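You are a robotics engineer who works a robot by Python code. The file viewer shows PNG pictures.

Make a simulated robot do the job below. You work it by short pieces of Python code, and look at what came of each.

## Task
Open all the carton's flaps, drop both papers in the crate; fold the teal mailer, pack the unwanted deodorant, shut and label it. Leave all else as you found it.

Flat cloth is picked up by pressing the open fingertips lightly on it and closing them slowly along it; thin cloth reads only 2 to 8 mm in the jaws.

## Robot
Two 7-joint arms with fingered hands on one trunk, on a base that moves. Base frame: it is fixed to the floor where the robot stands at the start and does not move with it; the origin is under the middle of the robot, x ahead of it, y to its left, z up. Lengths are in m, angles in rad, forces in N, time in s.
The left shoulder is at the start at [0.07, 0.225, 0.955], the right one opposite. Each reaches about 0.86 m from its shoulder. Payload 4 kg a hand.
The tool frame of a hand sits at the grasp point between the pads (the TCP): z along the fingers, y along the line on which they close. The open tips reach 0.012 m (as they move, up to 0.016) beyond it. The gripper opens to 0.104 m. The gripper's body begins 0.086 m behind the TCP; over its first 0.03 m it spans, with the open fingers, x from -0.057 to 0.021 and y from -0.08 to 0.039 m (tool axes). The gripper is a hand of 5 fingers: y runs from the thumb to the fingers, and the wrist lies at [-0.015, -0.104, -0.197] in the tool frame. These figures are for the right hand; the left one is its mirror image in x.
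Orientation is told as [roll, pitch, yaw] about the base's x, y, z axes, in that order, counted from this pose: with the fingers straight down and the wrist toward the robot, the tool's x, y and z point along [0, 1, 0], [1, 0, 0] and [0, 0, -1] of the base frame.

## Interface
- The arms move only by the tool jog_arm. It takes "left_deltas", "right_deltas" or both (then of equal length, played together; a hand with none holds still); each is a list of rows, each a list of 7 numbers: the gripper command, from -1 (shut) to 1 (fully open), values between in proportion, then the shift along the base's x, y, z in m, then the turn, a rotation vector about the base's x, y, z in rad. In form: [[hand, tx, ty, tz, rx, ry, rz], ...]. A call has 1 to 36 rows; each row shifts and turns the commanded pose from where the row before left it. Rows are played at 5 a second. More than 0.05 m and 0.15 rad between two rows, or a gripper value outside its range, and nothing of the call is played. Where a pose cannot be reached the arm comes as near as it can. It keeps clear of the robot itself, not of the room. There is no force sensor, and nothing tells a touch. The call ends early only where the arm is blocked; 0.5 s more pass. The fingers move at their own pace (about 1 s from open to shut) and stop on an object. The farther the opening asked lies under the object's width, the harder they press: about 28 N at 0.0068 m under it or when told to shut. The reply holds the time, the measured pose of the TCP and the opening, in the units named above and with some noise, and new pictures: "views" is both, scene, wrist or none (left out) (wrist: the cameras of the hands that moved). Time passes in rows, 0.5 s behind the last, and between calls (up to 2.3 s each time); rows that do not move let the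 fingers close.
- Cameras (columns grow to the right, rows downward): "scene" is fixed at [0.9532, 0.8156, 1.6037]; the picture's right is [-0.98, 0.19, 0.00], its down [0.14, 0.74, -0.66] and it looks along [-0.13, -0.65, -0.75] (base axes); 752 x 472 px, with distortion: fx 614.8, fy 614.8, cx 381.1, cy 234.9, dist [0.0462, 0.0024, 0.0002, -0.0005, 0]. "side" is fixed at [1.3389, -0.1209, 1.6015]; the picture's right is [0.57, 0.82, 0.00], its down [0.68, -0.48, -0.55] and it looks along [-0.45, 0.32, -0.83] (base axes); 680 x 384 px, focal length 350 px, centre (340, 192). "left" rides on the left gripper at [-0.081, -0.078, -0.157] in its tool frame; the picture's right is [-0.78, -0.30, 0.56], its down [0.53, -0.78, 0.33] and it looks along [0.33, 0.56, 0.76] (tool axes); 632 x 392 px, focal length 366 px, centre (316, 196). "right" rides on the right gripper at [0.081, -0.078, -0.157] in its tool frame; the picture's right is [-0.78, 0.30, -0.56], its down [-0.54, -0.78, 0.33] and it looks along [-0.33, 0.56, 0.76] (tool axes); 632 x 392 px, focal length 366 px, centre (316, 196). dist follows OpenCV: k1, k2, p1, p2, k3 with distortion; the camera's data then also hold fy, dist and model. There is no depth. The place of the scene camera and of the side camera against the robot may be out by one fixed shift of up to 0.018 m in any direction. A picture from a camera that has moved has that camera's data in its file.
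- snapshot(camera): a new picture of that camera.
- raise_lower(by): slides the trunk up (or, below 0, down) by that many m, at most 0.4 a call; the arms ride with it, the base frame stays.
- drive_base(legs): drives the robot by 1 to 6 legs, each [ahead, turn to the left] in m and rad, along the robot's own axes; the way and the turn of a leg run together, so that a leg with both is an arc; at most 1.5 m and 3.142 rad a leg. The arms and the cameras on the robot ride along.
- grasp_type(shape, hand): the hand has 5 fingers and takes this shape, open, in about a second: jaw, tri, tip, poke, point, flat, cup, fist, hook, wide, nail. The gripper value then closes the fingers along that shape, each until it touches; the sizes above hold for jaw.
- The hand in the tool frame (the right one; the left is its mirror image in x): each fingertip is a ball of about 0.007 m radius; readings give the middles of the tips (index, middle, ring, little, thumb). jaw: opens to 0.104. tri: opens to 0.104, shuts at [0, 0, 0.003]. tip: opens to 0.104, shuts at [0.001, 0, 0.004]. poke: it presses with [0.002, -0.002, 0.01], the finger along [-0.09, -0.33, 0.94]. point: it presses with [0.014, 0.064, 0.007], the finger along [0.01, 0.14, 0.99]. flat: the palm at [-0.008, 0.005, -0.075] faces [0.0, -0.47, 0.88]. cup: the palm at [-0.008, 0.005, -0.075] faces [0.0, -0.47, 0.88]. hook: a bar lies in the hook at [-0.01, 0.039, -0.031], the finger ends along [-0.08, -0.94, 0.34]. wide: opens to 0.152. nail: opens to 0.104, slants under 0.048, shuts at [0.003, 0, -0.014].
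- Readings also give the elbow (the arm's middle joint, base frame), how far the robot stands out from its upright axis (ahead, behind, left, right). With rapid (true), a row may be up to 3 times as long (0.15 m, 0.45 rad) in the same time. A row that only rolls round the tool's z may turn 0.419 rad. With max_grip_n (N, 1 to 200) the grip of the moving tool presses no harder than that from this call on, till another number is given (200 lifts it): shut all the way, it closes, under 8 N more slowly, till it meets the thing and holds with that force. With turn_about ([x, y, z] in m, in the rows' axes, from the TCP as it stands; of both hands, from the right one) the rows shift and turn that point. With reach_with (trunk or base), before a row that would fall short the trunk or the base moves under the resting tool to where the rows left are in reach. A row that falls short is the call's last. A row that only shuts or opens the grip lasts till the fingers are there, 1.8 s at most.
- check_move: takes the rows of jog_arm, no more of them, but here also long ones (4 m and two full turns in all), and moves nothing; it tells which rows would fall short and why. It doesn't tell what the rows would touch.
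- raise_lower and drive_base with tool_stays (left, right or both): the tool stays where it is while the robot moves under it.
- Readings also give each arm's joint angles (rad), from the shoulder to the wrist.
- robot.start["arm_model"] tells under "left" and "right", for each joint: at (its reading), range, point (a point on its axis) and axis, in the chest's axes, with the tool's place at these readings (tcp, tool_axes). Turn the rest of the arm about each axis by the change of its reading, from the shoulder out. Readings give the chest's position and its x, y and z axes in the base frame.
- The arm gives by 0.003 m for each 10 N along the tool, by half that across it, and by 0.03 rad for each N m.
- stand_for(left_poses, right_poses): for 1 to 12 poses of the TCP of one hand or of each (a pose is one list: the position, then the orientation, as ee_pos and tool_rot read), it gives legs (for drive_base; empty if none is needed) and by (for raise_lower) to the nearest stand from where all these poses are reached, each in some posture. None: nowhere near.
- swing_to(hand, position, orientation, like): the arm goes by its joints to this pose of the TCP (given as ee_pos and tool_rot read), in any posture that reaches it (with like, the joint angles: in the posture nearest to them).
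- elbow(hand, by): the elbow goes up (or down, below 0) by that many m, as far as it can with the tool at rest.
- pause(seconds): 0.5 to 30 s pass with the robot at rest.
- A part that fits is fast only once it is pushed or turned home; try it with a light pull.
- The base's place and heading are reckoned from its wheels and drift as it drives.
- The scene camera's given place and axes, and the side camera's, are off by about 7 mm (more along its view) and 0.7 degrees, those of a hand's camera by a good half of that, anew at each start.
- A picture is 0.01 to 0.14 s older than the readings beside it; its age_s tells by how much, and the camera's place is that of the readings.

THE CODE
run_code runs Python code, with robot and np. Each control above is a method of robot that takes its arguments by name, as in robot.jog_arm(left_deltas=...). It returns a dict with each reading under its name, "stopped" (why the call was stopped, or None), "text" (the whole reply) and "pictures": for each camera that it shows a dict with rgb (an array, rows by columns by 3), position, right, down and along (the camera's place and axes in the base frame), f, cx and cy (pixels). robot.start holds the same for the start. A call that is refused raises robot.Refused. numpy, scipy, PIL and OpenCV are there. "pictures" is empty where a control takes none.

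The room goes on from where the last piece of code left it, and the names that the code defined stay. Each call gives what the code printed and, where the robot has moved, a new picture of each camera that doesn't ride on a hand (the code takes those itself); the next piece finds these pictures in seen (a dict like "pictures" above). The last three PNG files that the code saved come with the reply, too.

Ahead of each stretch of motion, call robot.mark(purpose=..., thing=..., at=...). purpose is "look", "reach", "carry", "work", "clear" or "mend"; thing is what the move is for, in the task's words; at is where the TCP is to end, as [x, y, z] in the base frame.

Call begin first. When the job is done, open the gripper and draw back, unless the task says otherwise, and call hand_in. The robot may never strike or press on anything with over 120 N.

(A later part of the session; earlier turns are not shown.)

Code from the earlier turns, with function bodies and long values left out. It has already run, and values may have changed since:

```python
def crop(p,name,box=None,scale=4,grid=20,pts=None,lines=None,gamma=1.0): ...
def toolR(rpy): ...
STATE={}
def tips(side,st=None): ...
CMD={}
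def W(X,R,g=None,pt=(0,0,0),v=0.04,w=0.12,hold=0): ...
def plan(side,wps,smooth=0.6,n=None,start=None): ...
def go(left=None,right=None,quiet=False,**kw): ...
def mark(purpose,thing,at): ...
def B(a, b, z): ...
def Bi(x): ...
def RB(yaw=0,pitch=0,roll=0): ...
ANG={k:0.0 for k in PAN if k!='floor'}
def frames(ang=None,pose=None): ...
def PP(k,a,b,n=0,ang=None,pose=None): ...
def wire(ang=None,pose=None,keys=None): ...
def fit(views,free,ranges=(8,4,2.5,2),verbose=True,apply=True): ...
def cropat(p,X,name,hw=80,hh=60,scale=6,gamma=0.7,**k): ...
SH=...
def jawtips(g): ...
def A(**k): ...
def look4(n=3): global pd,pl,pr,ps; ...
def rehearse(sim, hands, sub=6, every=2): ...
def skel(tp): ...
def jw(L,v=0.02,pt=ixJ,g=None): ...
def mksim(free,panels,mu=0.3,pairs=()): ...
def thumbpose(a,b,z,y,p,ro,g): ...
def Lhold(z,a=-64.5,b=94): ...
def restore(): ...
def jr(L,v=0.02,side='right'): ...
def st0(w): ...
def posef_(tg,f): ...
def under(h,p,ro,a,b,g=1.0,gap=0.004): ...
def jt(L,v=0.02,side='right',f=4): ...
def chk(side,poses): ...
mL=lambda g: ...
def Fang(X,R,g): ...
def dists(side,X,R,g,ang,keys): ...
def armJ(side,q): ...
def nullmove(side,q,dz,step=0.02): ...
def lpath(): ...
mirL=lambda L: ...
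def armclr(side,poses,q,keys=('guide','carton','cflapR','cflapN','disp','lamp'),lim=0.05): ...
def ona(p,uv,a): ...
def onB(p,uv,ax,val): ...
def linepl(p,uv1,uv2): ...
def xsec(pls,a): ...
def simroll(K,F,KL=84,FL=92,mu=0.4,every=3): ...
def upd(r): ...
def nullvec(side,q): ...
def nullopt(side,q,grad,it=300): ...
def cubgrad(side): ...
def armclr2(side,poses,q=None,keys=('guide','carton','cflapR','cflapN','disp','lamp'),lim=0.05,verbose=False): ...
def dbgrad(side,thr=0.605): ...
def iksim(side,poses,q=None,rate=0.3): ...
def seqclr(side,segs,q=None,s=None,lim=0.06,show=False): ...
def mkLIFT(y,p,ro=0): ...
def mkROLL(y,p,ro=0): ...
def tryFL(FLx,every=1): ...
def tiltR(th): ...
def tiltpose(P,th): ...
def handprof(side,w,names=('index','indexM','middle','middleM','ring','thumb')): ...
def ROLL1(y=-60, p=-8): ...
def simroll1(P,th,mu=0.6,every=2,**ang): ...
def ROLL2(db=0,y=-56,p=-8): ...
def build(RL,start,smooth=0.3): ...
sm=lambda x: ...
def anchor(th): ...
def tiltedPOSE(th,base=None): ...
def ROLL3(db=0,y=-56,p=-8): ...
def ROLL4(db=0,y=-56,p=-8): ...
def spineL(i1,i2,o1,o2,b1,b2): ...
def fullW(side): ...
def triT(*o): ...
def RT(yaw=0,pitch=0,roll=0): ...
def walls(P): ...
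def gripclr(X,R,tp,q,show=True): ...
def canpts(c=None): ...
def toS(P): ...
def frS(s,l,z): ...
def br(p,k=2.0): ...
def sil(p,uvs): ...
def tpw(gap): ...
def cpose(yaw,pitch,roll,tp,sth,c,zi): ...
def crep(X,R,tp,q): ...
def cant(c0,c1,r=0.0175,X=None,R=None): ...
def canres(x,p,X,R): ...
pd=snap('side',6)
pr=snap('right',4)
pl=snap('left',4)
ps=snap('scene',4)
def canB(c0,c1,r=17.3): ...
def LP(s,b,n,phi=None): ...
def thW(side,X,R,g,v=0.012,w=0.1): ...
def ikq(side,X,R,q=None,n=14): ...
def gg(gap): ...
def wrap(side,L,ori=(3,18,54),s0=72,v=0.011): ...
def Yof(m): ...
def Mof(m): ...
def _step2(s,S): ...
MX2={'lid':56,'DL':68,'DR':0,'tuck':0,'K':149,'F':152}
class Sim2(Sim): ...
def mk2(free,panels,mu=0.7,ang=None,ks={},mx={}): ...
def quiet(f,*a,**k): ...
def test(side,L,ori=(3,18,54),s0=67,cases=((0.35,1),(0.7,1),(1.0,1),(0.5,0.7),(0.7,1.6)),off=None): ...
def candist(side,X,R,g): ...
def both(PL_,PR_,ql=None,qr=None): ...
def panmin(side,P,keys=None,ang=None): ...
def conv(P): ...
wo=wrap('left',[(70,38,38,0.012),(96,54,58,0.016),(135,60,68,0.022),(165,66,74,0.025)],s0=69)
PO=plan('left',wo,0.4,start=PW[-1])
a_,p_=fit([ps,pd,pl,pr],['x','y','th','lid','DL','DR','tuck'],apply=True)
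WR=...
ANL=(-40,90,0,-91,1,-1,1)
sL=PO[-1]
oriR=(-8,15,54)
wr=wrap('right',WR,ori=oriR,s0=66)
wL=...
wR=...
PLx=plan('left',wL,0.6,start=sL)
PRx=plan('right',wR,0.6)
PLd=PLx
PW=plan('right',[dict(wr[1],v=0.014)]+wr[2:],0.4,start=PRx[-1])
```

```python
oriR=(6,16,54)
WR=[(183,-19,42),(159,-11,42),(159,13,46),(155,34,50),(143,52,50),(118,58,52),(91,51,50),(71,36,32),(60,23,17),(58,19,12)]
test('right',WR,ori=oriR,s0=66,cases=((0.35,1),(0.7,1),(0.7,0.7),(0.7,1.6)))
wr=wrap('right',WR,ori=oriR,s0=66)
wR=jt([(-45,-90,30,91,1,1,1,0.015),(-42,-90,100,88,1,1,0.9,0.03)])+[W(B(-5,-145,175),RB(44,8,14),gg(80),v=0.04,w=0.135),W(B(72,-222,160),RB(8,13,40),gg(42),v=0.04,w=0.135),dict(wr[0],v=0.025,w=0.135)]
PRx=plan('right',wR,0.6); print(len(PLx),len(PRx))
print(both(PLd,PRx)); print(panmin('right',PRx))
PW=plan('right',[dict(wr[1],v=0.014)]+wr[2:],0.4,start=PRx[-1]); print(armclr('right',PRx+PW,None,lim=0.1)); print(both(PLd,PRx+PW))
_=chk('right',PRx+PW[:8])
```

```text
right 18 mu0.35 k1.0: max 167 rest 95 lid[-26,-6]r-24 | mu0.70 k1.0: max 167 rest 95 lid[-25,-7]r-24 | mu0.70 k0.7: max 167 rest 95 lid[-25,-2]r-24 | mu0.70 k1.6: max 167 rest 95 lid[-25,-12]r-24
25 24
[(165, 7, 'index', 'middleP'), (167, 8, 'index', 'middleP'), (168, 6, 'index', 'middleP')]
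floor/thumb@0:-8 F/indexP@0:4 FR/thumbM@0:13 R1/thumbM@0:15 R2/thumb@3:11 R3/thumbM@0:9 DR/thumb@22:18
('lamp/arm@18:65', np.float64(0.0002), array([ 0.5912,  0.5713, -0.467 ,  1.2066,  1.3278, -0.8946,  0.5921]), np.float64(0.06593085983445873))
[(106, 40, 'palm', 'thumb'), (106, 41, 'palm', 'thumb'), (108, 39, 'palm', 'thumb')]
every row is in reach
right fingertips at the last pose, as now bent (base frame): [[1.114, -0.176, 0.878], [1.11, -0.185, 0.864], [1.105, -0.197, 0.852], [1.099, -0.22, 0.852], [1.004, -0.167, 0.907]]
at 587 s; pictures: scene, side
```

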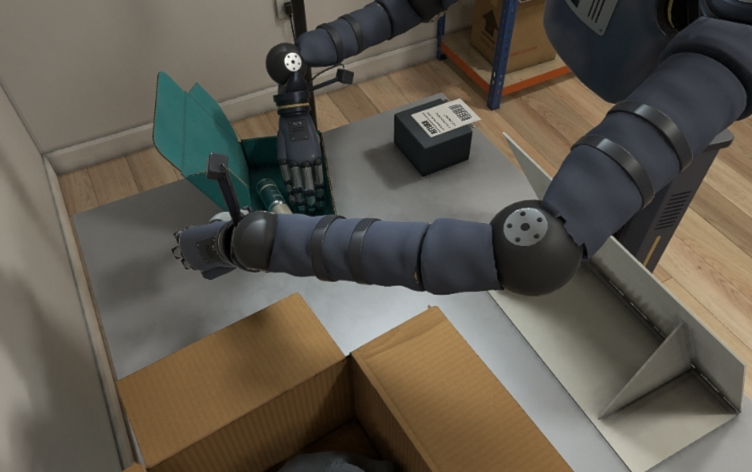

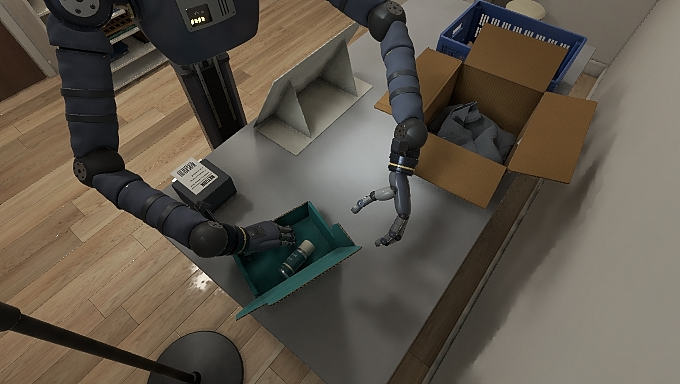

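```python
bs=[round(Bi(X+R@jawtips(g)[4])[1]) for X,R,g in PW]; print(bs)
k=[i for i,b in enumerate(bs) if b>-140][0]
mark('reach','teal mailer: right dust flap',PRx[-1][0])
r=go(left=conv(PLx),right=PRx)
print([Bi(t).round(1).tolist() for t in tips('left')])
if not r['stopped']:
    mark('work','teal mailer: right dust flap',PW[-1][0])
    r=go(right=PW[:k+1])
look4(3)
sim=mk2(['lid','DR'],['lid','DR','tuck']); res=quiet(rehearse,sim,[('right',PW[:k+1],'jaw')]); print({f:round(sim.an[f]) for f in sim.free})
ANG_rest=dict(ANG); ANG.update({f:sim.an[f] for f in sim.free}); ANG['DR']+=6
a_,p_=fit([ps,pd,pl,pr],['x','y','th','lid','DR'],apply=False); ANG.update(ANG_rest)
crop(br(pr,1.2),'a.png',None,2,20,gamma=0.75,lines=wire(a_,p_,keys=['lid','DR','tuck']),pts=tips('right'))
cropat(pd,B(60,-40,110),'b.png',100,75,5.5,lines=wire(a_,p_,keys=['F','lid','DL','DR','tuck']),pts=tips('right'))
```

```text
[-180, -168, -160, -159, -158, -156, -153, -147, -139, -129, -118, -108, -98, -88, -78, -68, -60, -58]
left at T [0.4086 0.2012 0.7618] err mm [ 3.9 -0.6 10.8] rot err [-0.043 -0.01   0.004] gap 0.1028 elbow [0.319 0.553 1.067] q [1.0, 0.04, -1.508, 0.874, 1.724, -0.838, -1.107]
right at T [ 0.5213 -0.0639  0.8649] err mm [-3.3 -0.5  3. ] rot err [ 0.    -0.    -0.003] gap 0.0413 elbow [ 0.143 -0.017  1.064] q [0.855, 0.483, -0.148, 0.492, 1.349, -1.117, -0.021]
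t 592.2 chest z 1.2415
[[-43.5, -29.2, 10.1], [-28.3, -27.3, 9.6], [-10.6, -30.8, 12.7], [5.2, -27.6, 32.1], [-36.4, 89.7, 9.8]]
right at T [ 0.477  -0.0056  0.8958] err mm [-3.9 -2.1  1.5] rot err [ 0.    -0.    -0.005] gap 0.05 elbow [ 0.055 -0.024  1.003] q [0.496, 0.567, -0.124, 1.196, 1.29, -1.124, 0.417]
t 594.5 chest z 1.241
{'lid': -8, 'DR': 54}
n {'floor': 114, 'F': 86, 'K': 73, 'FL': 10, 'FR': 14, 'KL': 20, 'L1': 69, 'R1': 84, 'R2': 35, 'lid': 54, 'DL': 40, 'DR': 56, 'tuck': 48, 'KR': 10, 'L2': 11} med res 0.56
{'x': 0.9588, 'y': -0.0202, 'th': -0.9, 'lid': 6.1, 'DR': 36.3} centre T [0.4325 0.1619 0.    ]
at 595 s; pictures: scene, side, a.png, b.png
```

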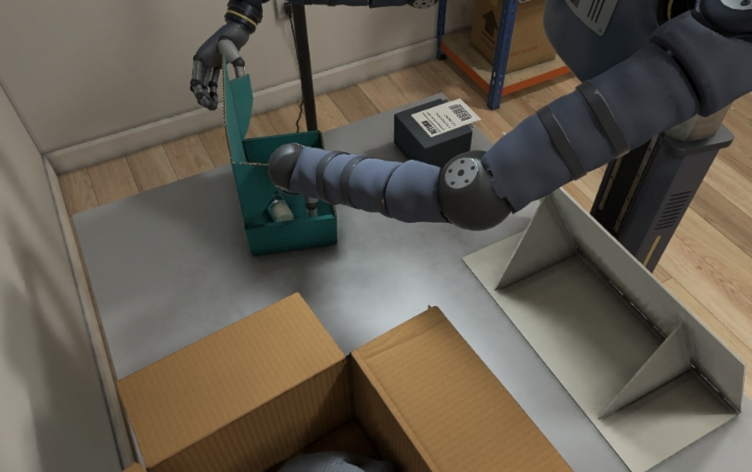

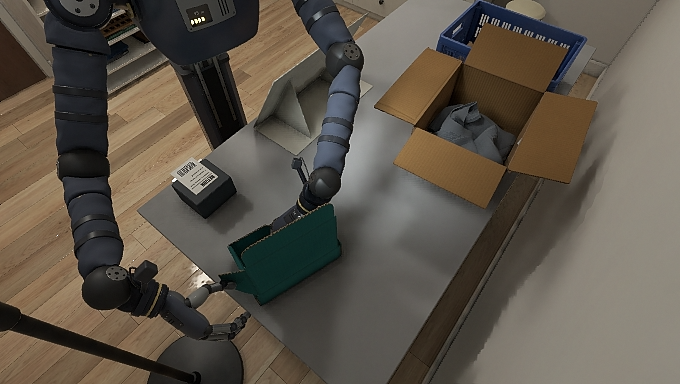

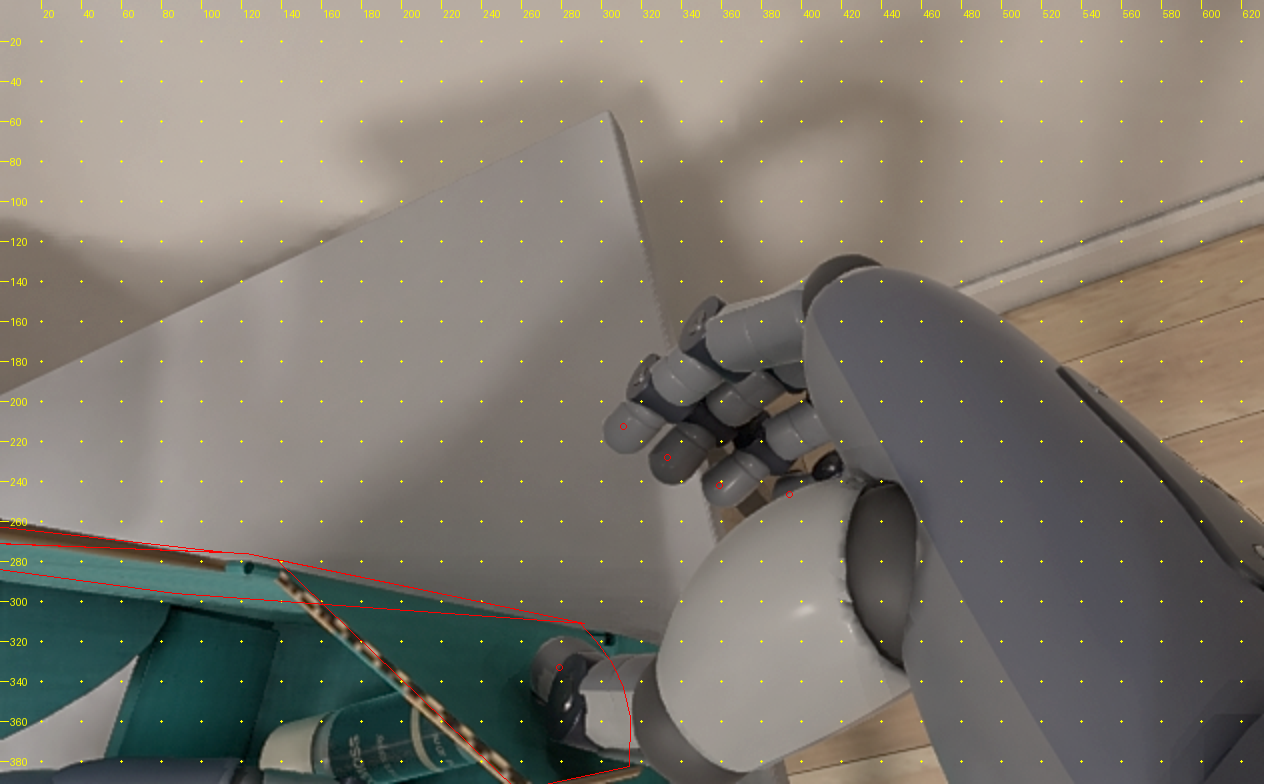

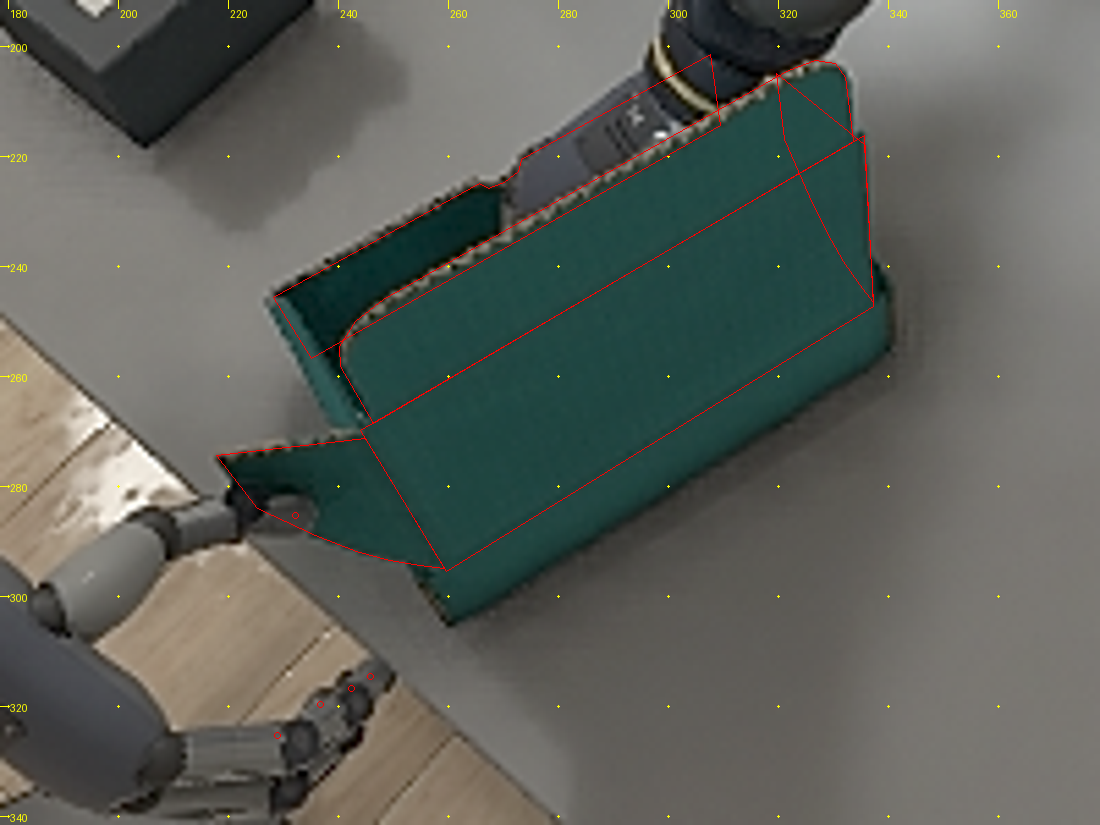

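```python
ANG.update(lid=6,DR=36)
a_,p_=fit([ps,pd,pl,pr],['x','y','th','lid','DR','DL','tuck'],ranges=(4,2.5,2),apply=True)
X=np.array(STATE['right_ee_pos']); R=toolR(STATE['right_tool_rot']); tp=np.array(STATE['right_fingertips'])
print((tp*1000).round(1).tolist()); print((np.array(skel(tp)[4])*1000).round(0).tolist())
Rk,ok=frames()['DR']
def inDR(P_): q=(np.atleast_2d(P_)-ok)@Rk*1000; return np.c_[q[:,0]-142,-q[:,1]-105,-q[:,2]].round(1)
print('thumb tip in flap (s,d,out)',inDR(tips('right')[4]),Bi(tips('right')[4]))
Ls=[X+np.array(f)@R.T for f in skel(tp)]
crop(br(pr,1.5),'a.png',(220,290,380,392),7,20,gamma=0.7,lines=wire(keys=['DR'])+Ls[4:],pts=Ls[4])
cropat(pd,tips('right')[4],'b.png',36,27,14,lines=wire(keys=['DR'])+Ls[4:],pts=Ls[4])
cropat(ps,tips('right')[4],'c.png',60,50,9,lines=wire(keys=['DR'])+Ls[4:],pts=Ls[4])
print(dists('left',np.array(STATE['left_ee_pos']),toolR(STATE['left_tool_rot']),1,None,['DL','lid','tuck']))
```

```text
n {'floor': 112, 'F': 87, 'K': 71, 'FL': 10, 'FR': 15, 'KL': 20, 'L1': 64, 'R1': 79, 'R2': 35, 'lid': 64, 'DL': 43, 'DR': 68, 'tuck': 51, 'KR': 9, 'L2': 8} med res 0.52
{'x': 0.9588, 'y': -0.0197, 'th': -0.9, 'lid': 6.7, 'DR': 34.9, 'DL': 88.2, 'tuck': 1.2} centre T [0.4327 0.1624 0.    ]
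[[5.8, 32.2, 3.3], [-10.3, 32.1, 3.6], [-27.4, 31.6, -0.2], [-43.1, 34.5, -11.8], [-0.2, -32.8, 2.6]]
[[12.0, -30.0, -100.0], [6.0, -47.0, -50.0], [2.0, -44.0, -20.0], [-0.0, -33.0, 3.0]]
thumb tip in flap (s,d,out) [[84.9 37.3  9.6]] [  61.5513 -141.1126  153.2092]
{'DL': (np.float64(-7.4), 'wrist'), 'lid': (np.float64(47.8), 'wrist'), 'tuck': (np.float64(49.5), 'wrist')}
at 595 s; pictures: a.png, b.png, c.png
```

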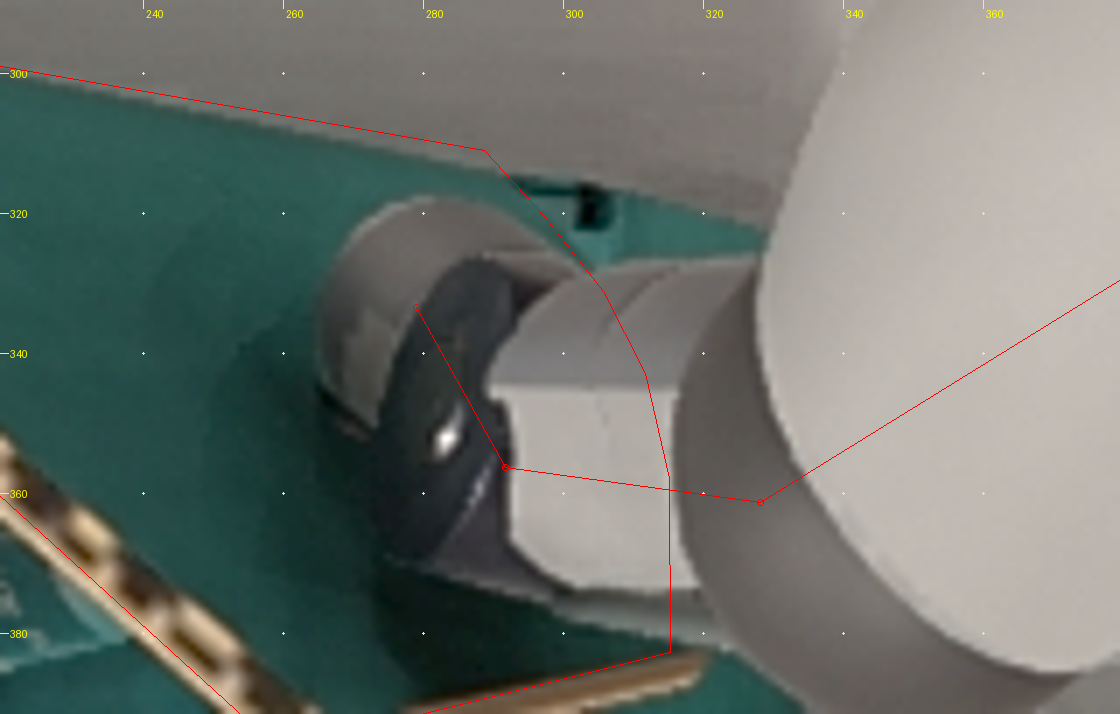

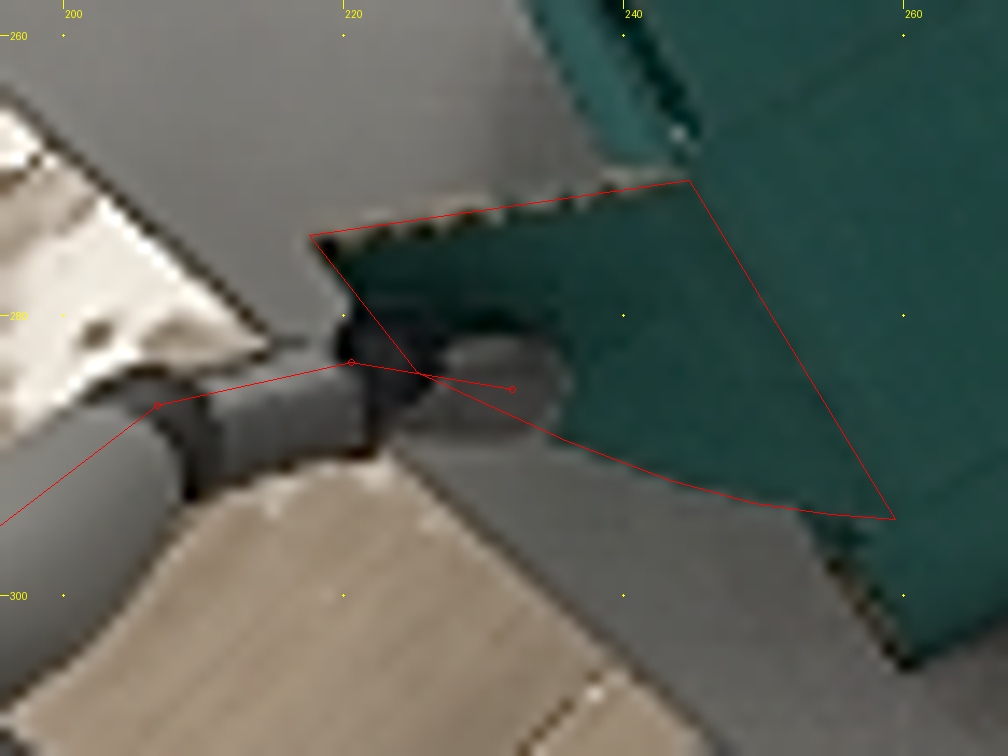

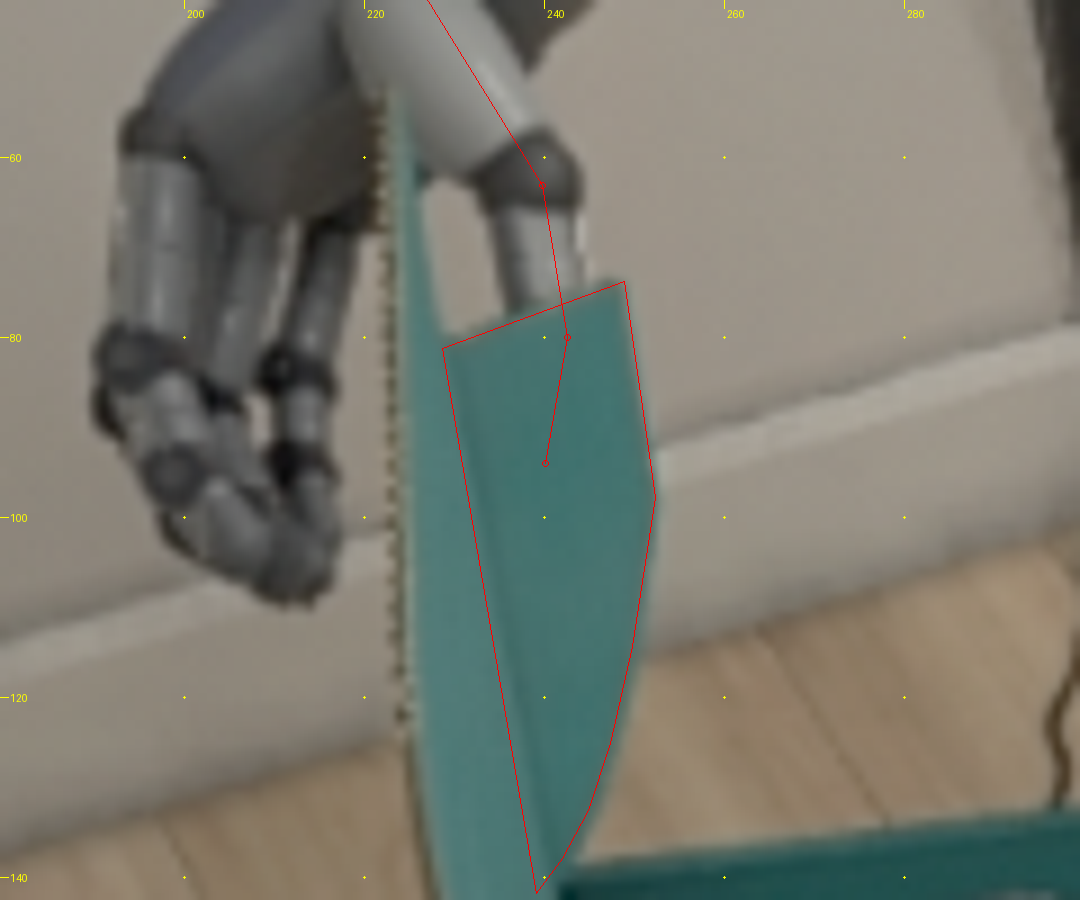

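```python
def FP(lid,dl,s,d,out=9.5,side='right'):
    if side=='right': return PP('DR',142+s,-105-d,-out,A(lid=lid,DR=dl))
    return PP('DL',142+s,105+d,-out,A(lid=lid,DL=dl))
print(Bi(FP(6.7,34.9,84.9,37.3)),Bi(tips('right')[4]))
Rw=RB(-6,16,54)
L2=[(5,37,70,46,50),(1,42,60,49,50),(-5,54,59,50,50),(-12,71,61,50,50),(-19,90,63,50,52),(-23,115,65,49,50),(-24,143,66,48,32),(-24,162,66,48,17),(-24,167,66,48,12)]
w=[thW('right',FP(l,dl,s,d),Rw,gg(gap),v=0.010) for l,dl,s,d,gap in L2]
PW2=plan('right',w,0.4); print(len(PW2),[Bi(x['X']).round(0).tolist() for x in w])
for mu,kd in ((0.1,1.0),(0.1,1.3),(0.4,1.3),(0.8,1.3)):
    sim=mk2(['lid','DR'],['lid','DR','tuck'],mu=mu,ks={'DR':kd},mx={'DR':36}); sim.rest={**sim.rest,'lid':-23.,'DR':13.}
    res=quiet(rehearse,sim,[('right',[tuple(CMD['right'])]+PW2,'jaw')]); print(mu,kd,[(round(r['lid']),round(r['DR'])) for r in res],round(sim.rest['DR']))
```

```text
[  61.5    -141.0271  153.226 ] [  61.5513 -141.1126  153.2092]
14 [[58.0, -147.0, 139.0], [56.0, -148.0, 130.0], [54.0, -142.0, 133.0], [53.0, -130.0, 140.0], [58.0, -114.0, 147.0], [65.0, -93.0, 149.0], [78.0, -72.0, 144.0], [89.0, -62.0, 138.0], [92.0, -60.0, 137.0]]
0.1 1.0 [(6, 32), (6, 32), (4, 37), (-4, 45), (-7, 53), (-11, 64), (-15, 75), (-19, 86), (-23, 96), (-27, 106), (-27, 116), (-26, 130), (-25, 144), (-23, 161), (-23, 166)] 94
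0.1 1.3 [(7, 29), (8, 29), (7, 32), (6, 36), (5, 42), (0, 56), (-5, 70), (-12, 84), (-22, 96), (-27, 105), (-27, 116), (-26, 129), (-25, 143), (-24, 160), (-23, 165)] 94
0.4 1.3 [(7, 29), (9, 28), (9, 29), (9, 32), (7, 40), (1, 56), (-4, 70), (-8, 83), (-11, 96), (-16, 109), (-24, 117), (-26, 129), (-25, 143), (-24, 160), (-23, 165)] 94
0.8 1.3 [(7, 29), (9, 27), (11, 27), (11, 29), (9, 38), (2, 54), (-3, 69), (-7, 83), (-10, 97), (-11, 111), (-14, 125), (-21, 133), (-25, 144), (-23, 160), (-23, 165)] 94
at 595 s; pictures: none, as the robot has not moved
```

```python
L2[0]=(3,37,70,46,50); L2[1]=(-1,42,60,49,50); L2[2]=(-6,54,59,50,50)
w=[thW('right',FP(l,dl,s,d),Rw,gg(gap),v=0.010) for l,dl,s,d,gap in L2]
PW2=plan('right',w,0.4); bs=[round(Bi(X+R@jawtips(g)[4])[1]) for X,R,g in PW2]; print(bs)
k=[i for i,b in enumerate(bs) if b>-118][0]
r=go(right=PW2[:k+1])
look4(3)
ANG.update(lid=-14,DR=90,DL=94)
a_,p_=fit([ps,pd,pl,pr],['x','y','th','lid','DR','DL'],apply=False)
crop(br(pr,1.2),'a.png',None,2,20,gamma=0.75,lines=wire(a_,p_,keys=['lid','DR','DL','tuck']),pts=tips('right'))
cropat(pd,B(60,-40,110),'b.png',100,75,5.5,lines=wire(a_,p_,keys=['F','lid','DL','DR','tuck']),pts=tips('right'))
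```

```text
[-140, -145, -147, -142, -134, -125, -116, -107, -98, -88, -79, -70, -62, -60]
right at T [0.4773 0.017  0.8889] err mm [-3.3 -3.3  1.1] rot err [ 0.001  0.001 -0.002] gap 0.0532 elbow [ 0.052 -0.017  0.994] q [0.459, 0.545, -0.136, 1.257, 1.257, -1.098, 0.463]
t 596.4 chest z 1.241
n {'floor': 125, 'F': 88, 'K': 71, 'FL': 10, 'FR': 17, 'KL': 20, 'L1': 70, 'R1': 106, 'R2': 44, 'lid': 52, 'DL': 53, 'DR': 49, 'tuck': 36, 'KR': 11, 'L2': 15} med res 0.6
{'x': 0.9591, 'y': -0.0209, 'th': -0.9, 'lid': -1.3, 'DR': 88.4, 'DL': 47.6} centre T [0.4326 0.1612 0.    ]
at 597 s; pictures: scene, side, a.png, b.png
```

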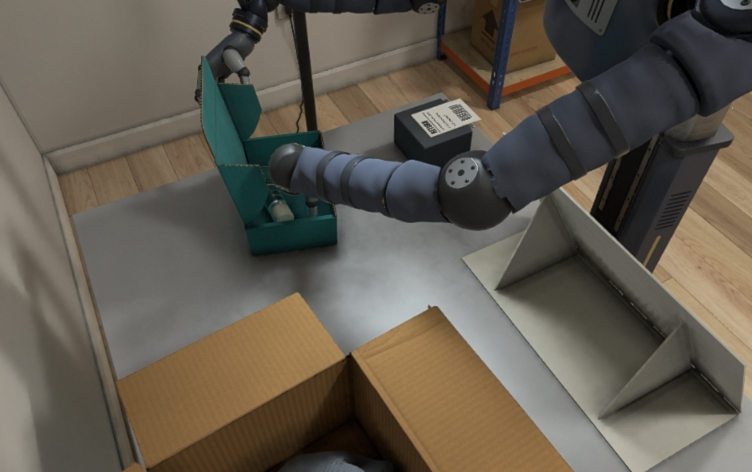

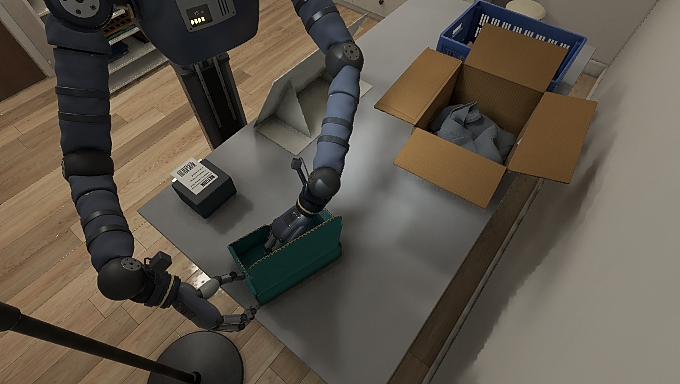

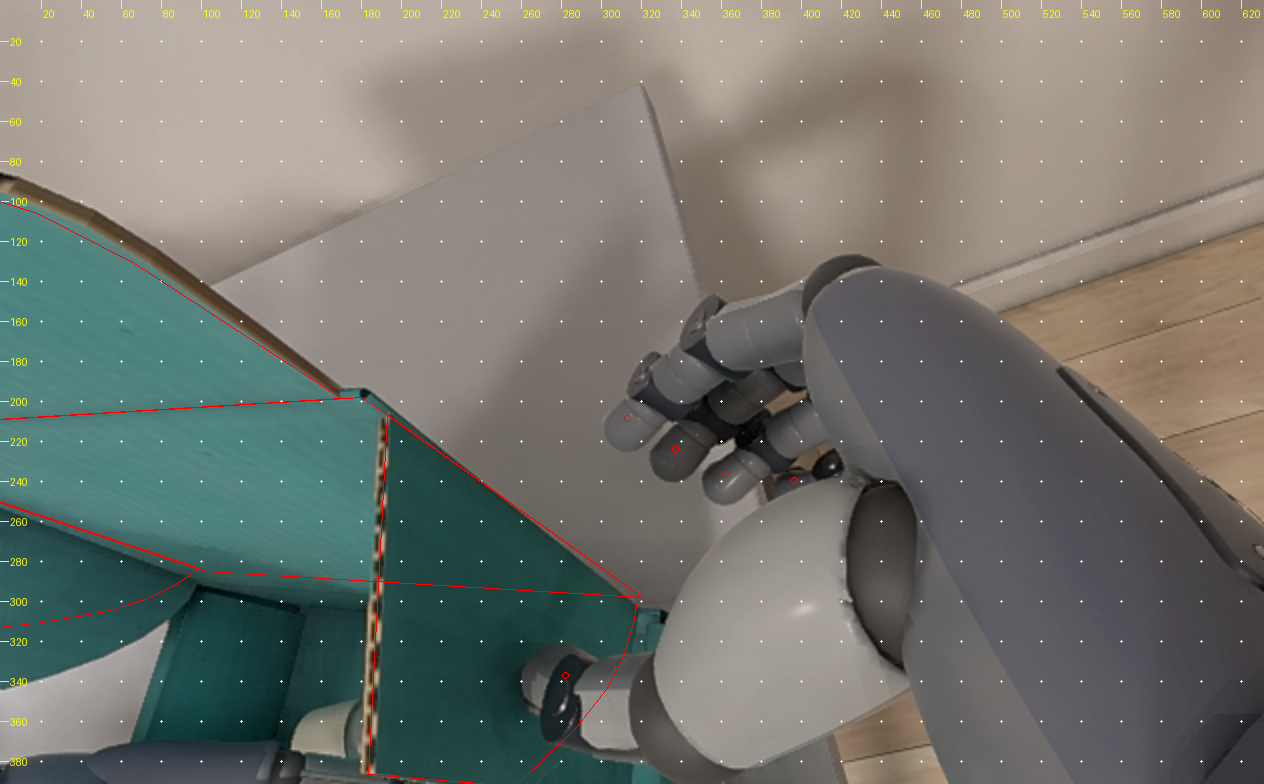

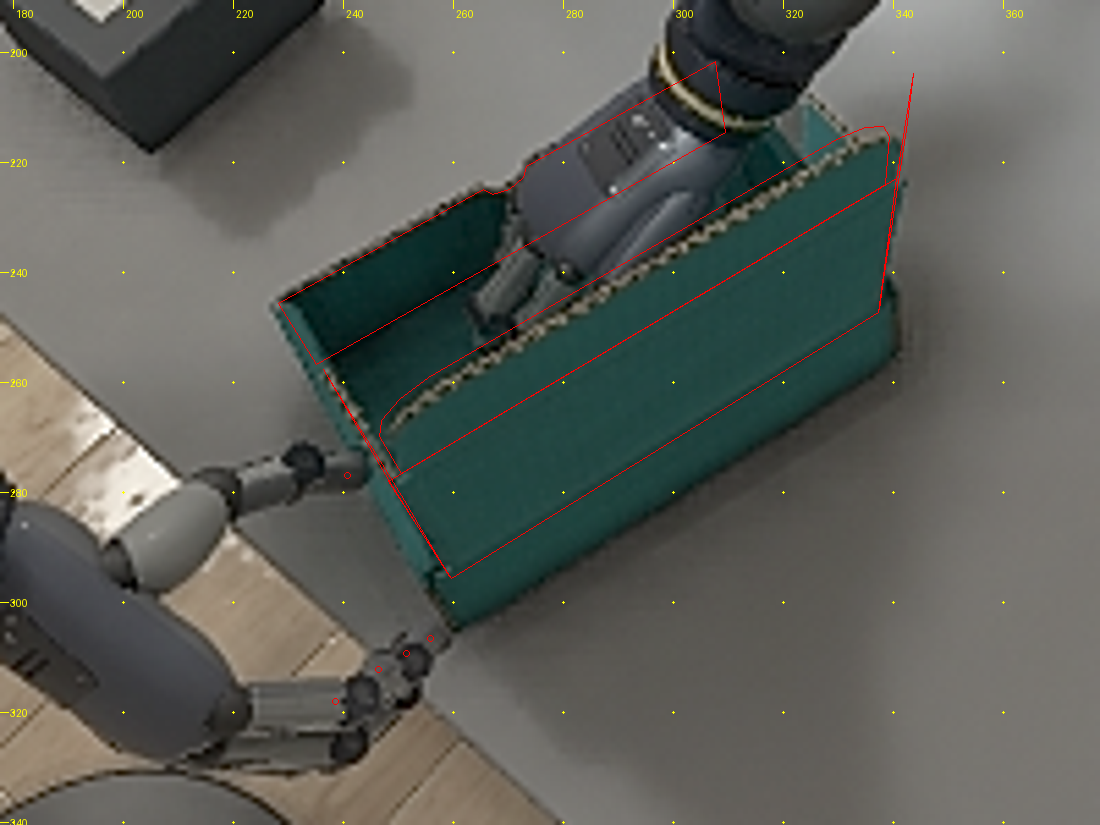

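```python
ANG.update(lid=-2.5,DR=88,DL=94); Rk,ok=frames()['DR']; print(inDR(tips('right')[4]))
L3=[(-12,104,68,42,50),(-17,122,66,47,46),(-20,144,66,48,32),(-20,162,66,48,17),(-20,167,66,48,12)]
w=[thW('right',FP(l,dl,s,d),Rw,gg(gap),v=0.010) for l,dl,s,d,gap in L3]
PW3=plan('right',w,0.4)
for mu,kd in ((0.2,1.3),(0.7,1.3),(1.0,1.0)):
    sim=mk2(['lid','DR'],['lid','DR','tuck'],mu=mu,ks={'DR':kd},mx={'DR':88}); sim.rest={**sim.rest,'lid':-15.,'DR':42.}
    res=quiet(rehearse,sim,[('right',[tuple(CMD['right'])]+PW3,'jaw')]); print(mu,kd,[(round(r['lid']),round(r['DR'])) for r in res],round(sim.rest['DR']))
r=go(right=PW3+[PW3[-1]],max_grip_n=15)
print((np.array(STATE['right_fingertips'])*1000).round(1).tolist())
look4(3)
ANG.update(lid=-20,DR=166)
a_,p_=fit([ps,pd,pl,pr],['lid'],apply=False)
crop(br(pr,1.2),'a.png',None,2,20,gamma=0.75,lines=wire(a_,p_,keys=['lid','DR','DL','tuck']),pts=tips('right'))
cropat(ps,B(100,-60,130),'b.png',70,60,7,lines=wire(a_,p_,keys=['lid','DL','DR','tuck']),pts=tips('right'))
```

```text
[[72.7 36.6 13.1]]
0.2 1.3 [(-10, 85), (-10, 88), (-12, 99), (-19, 109), (-23, 118), (-22, 130), (-22, 143), (-20, 160), (-19, 164)] 93
0.7 1.3 [(-10, 85), (-10, 88), (-10, 99), (-11, 113), (-13, 125), (-19, 132), (-22, 144), (-20, 161), (-19, 165)] 94
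1.0 1.0 [(-12, 85), (-12, 88), (-12, 100), (-12, 113), (-12, 125), (-15, 137), (-21, 145), (-19, 161), (-19, 165)] 94
right at T [0.5075 0.0697 0.8843] err mm [-1.8 -1.5 -0.9] rot err [ 0.002  0.002 -0.005] gap 0.017 elbow [0.072 0.008 0.993] q [0.499, 0.454, -0.209, 1.258, 1.152, -1.044, 0.553]
t 600.1 chest z 1.241
[[5.9, 12.9, 3.1], [-11.0, 12.6, 3.8], [-27.5, 11.7, -0.3], [-42.2, 13.2, -12.4], [0.3, -8.7, 0.7]]
n {'floor': 109, 'F': 89, 'K': 50, 'FL': 10, 'FR': 15, 'KL': 20, 'L1': 59, 'R1': 84, 'R2': 40, 'lid': 67, 'DL': 65, 'DR': 20, 'tuck': 51, 'KR': 2, 'L2': 8} med res 0.56
{'lid': -17.4} centre T [0.4327 0.1624 0.    ]
at 600 s; pictures: scene, side, a.png, b.png
```

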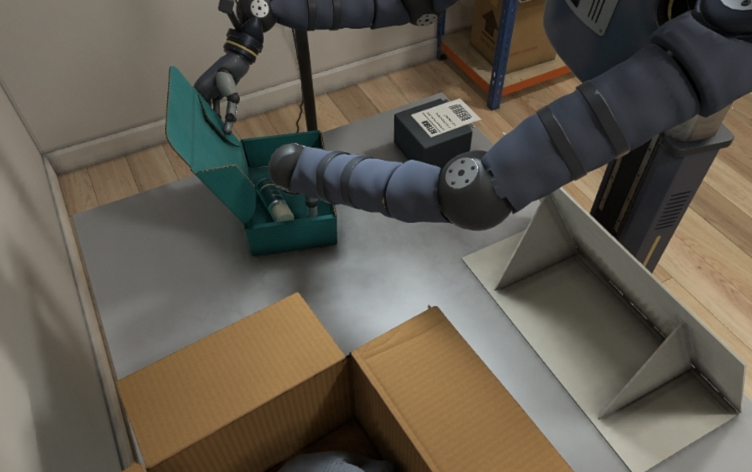

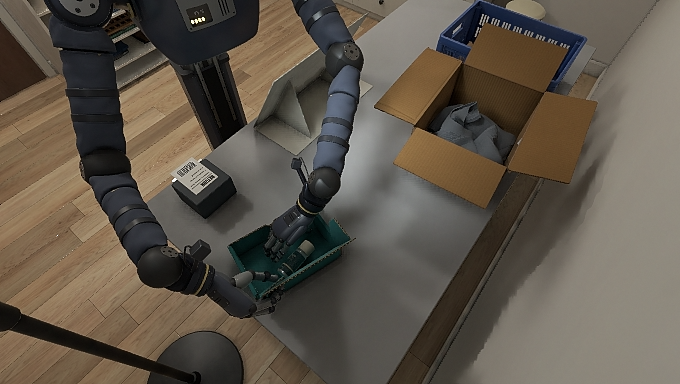

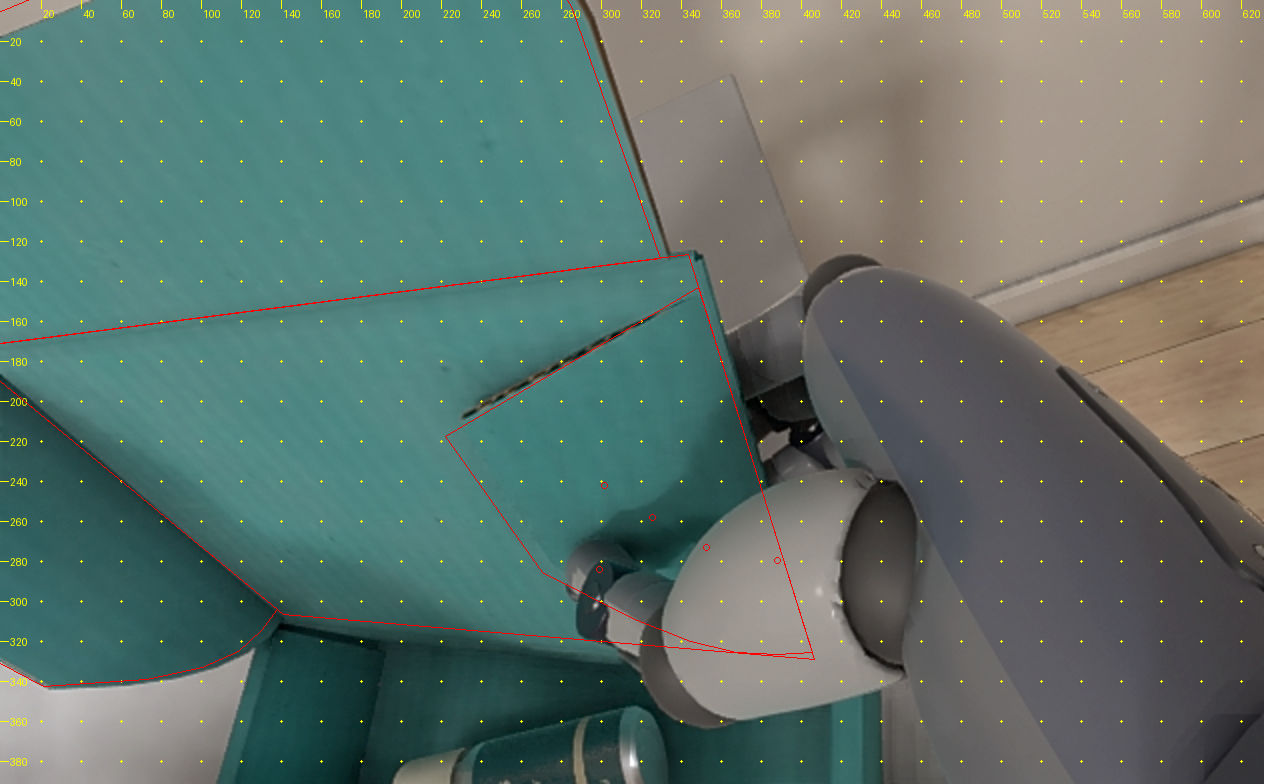

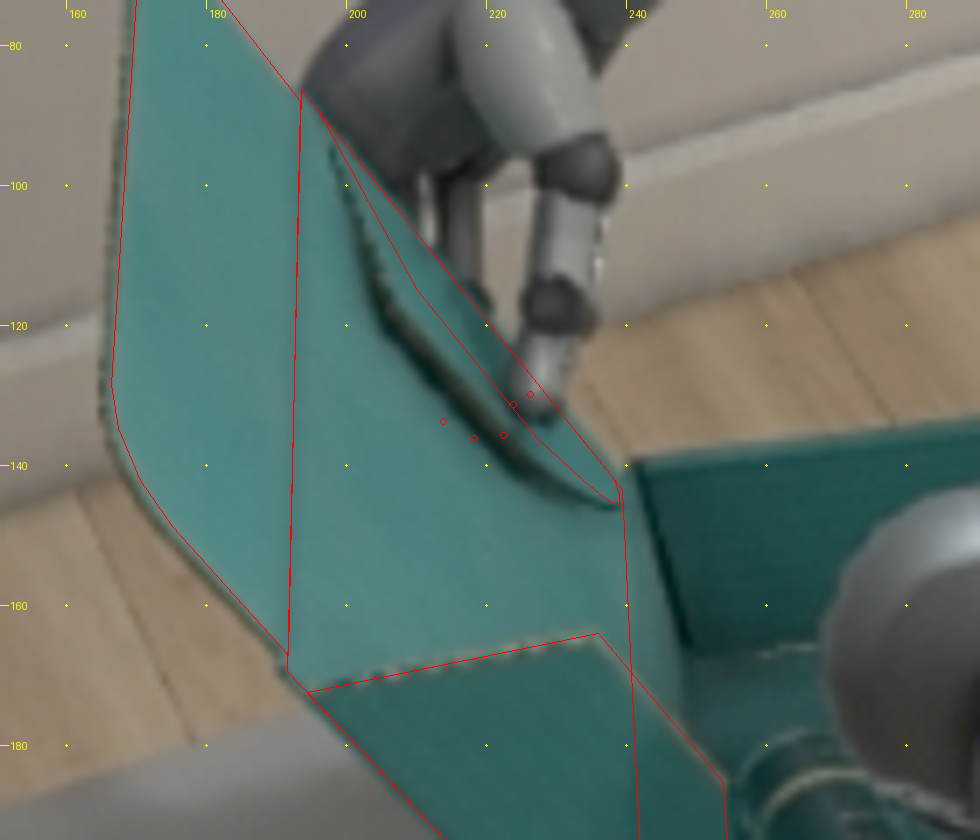

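```python
ANG.update(lid=-17.4,DR=100,DL=94); MX2['DR']=174
wo=wrap('right',[(70,38,38,0.012),(96,54,58,0.016),(135,60,68,0.022),(160,64,72,0.025)],ori=oriR,s0=70)
PO=plan('right',wo,0.4); print(len(PO))
mark('clear','teal mailer: right dust flap',PO[-1][0])
r=go(right=PO,max_grip_n=200)
look4(4)
ANG.update(lid=-12)
a_,p_=fit([ps,pd,pl,pr],['x','y','th','lid','DR','tuck'],apply=True)
crop(br(pr,1.2),'a.png',None,2,20,gamma=0.75,lines=wire(keys=['lid','DR','DL','tuck']),pts=tips('right'))
cropat(pd,B(60,-40,110),'b.png',100,75,5.5,lines=wire(keys=['F','lid','DL','DR','tuck']),pts=tips('right'))
print((SH['flat']*1000).round(1).tolist()); print([ (np.array(f)*1000).round(0).tolist() for f in skel(SH['flat'])])
```

```text
8
right at T [ 0.4639 -0.0234  0.8961] err mm [-1.2 -1.2 -0.7] rot err [ 0.002 -0.003 -0.005] gap 0.0709 elbow [ 0.045 -0.029  1.008] q [0.473, 0.595, -0.089, 1.19, 1.323, -1.145, 0.379]
t 602.1 chest z 1.241
n {'floor': 129, 'F': 86, 'K': 77, 'FL': 10, 'FR': 13, 'KL': 20, 'L1': 70, 'R1': 111, 'R2': 43, 'lid': 66, 'DL': 58, 'DR': 54, 'tuck': 54, 'KR': 15, 'L2': 14} med res 0.55
{'x': 0.959, 'y': -0.0207, 'th': -0.9, 'lid': -9.7, 'DR': 94.1, 'tuck': 1.9} centre T [0.4326 0.1614 0.    ]
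[[11.9, 95.5, -25.8], [-10.8, 106.5, -19.5], [-33.2, 97.2, -23.7], [-55.0, 76.1, -36.3], [40.3, 56.2, -46.8]]
[[[12.0, 27.0, -80.0], [12.0, 69.0, -58.0], [12.0, 87.0, -40.0], [12.0, 96.0, -26.0]], [[-10.0, 31.0, -76.0], [-10.0, 77.0, -55.0], [-11.0, 98.0, -34.0], [-11.0, 106.0, -20.0]], [[-31.0, 26.0, -79.0], [-32.0, 70.0, -59.0], [-33.0, 90.0, -39.0], [-33.0, 97.0, -24.0]], [[-47.0, 15.0, -78.0], [-51.0, 50.0, -61.0], [-53.0, 66.0, -48.0], [-55.0, 76.0, -36.0]], [[12.0, -30.0, -100.0], [36.0, 9.0, -76.0], [42.0, 35.0, -61.0], [40.0, 56.0, -47.0]]]
at 602 s; pictures: scene, side, a.png, b.png
```

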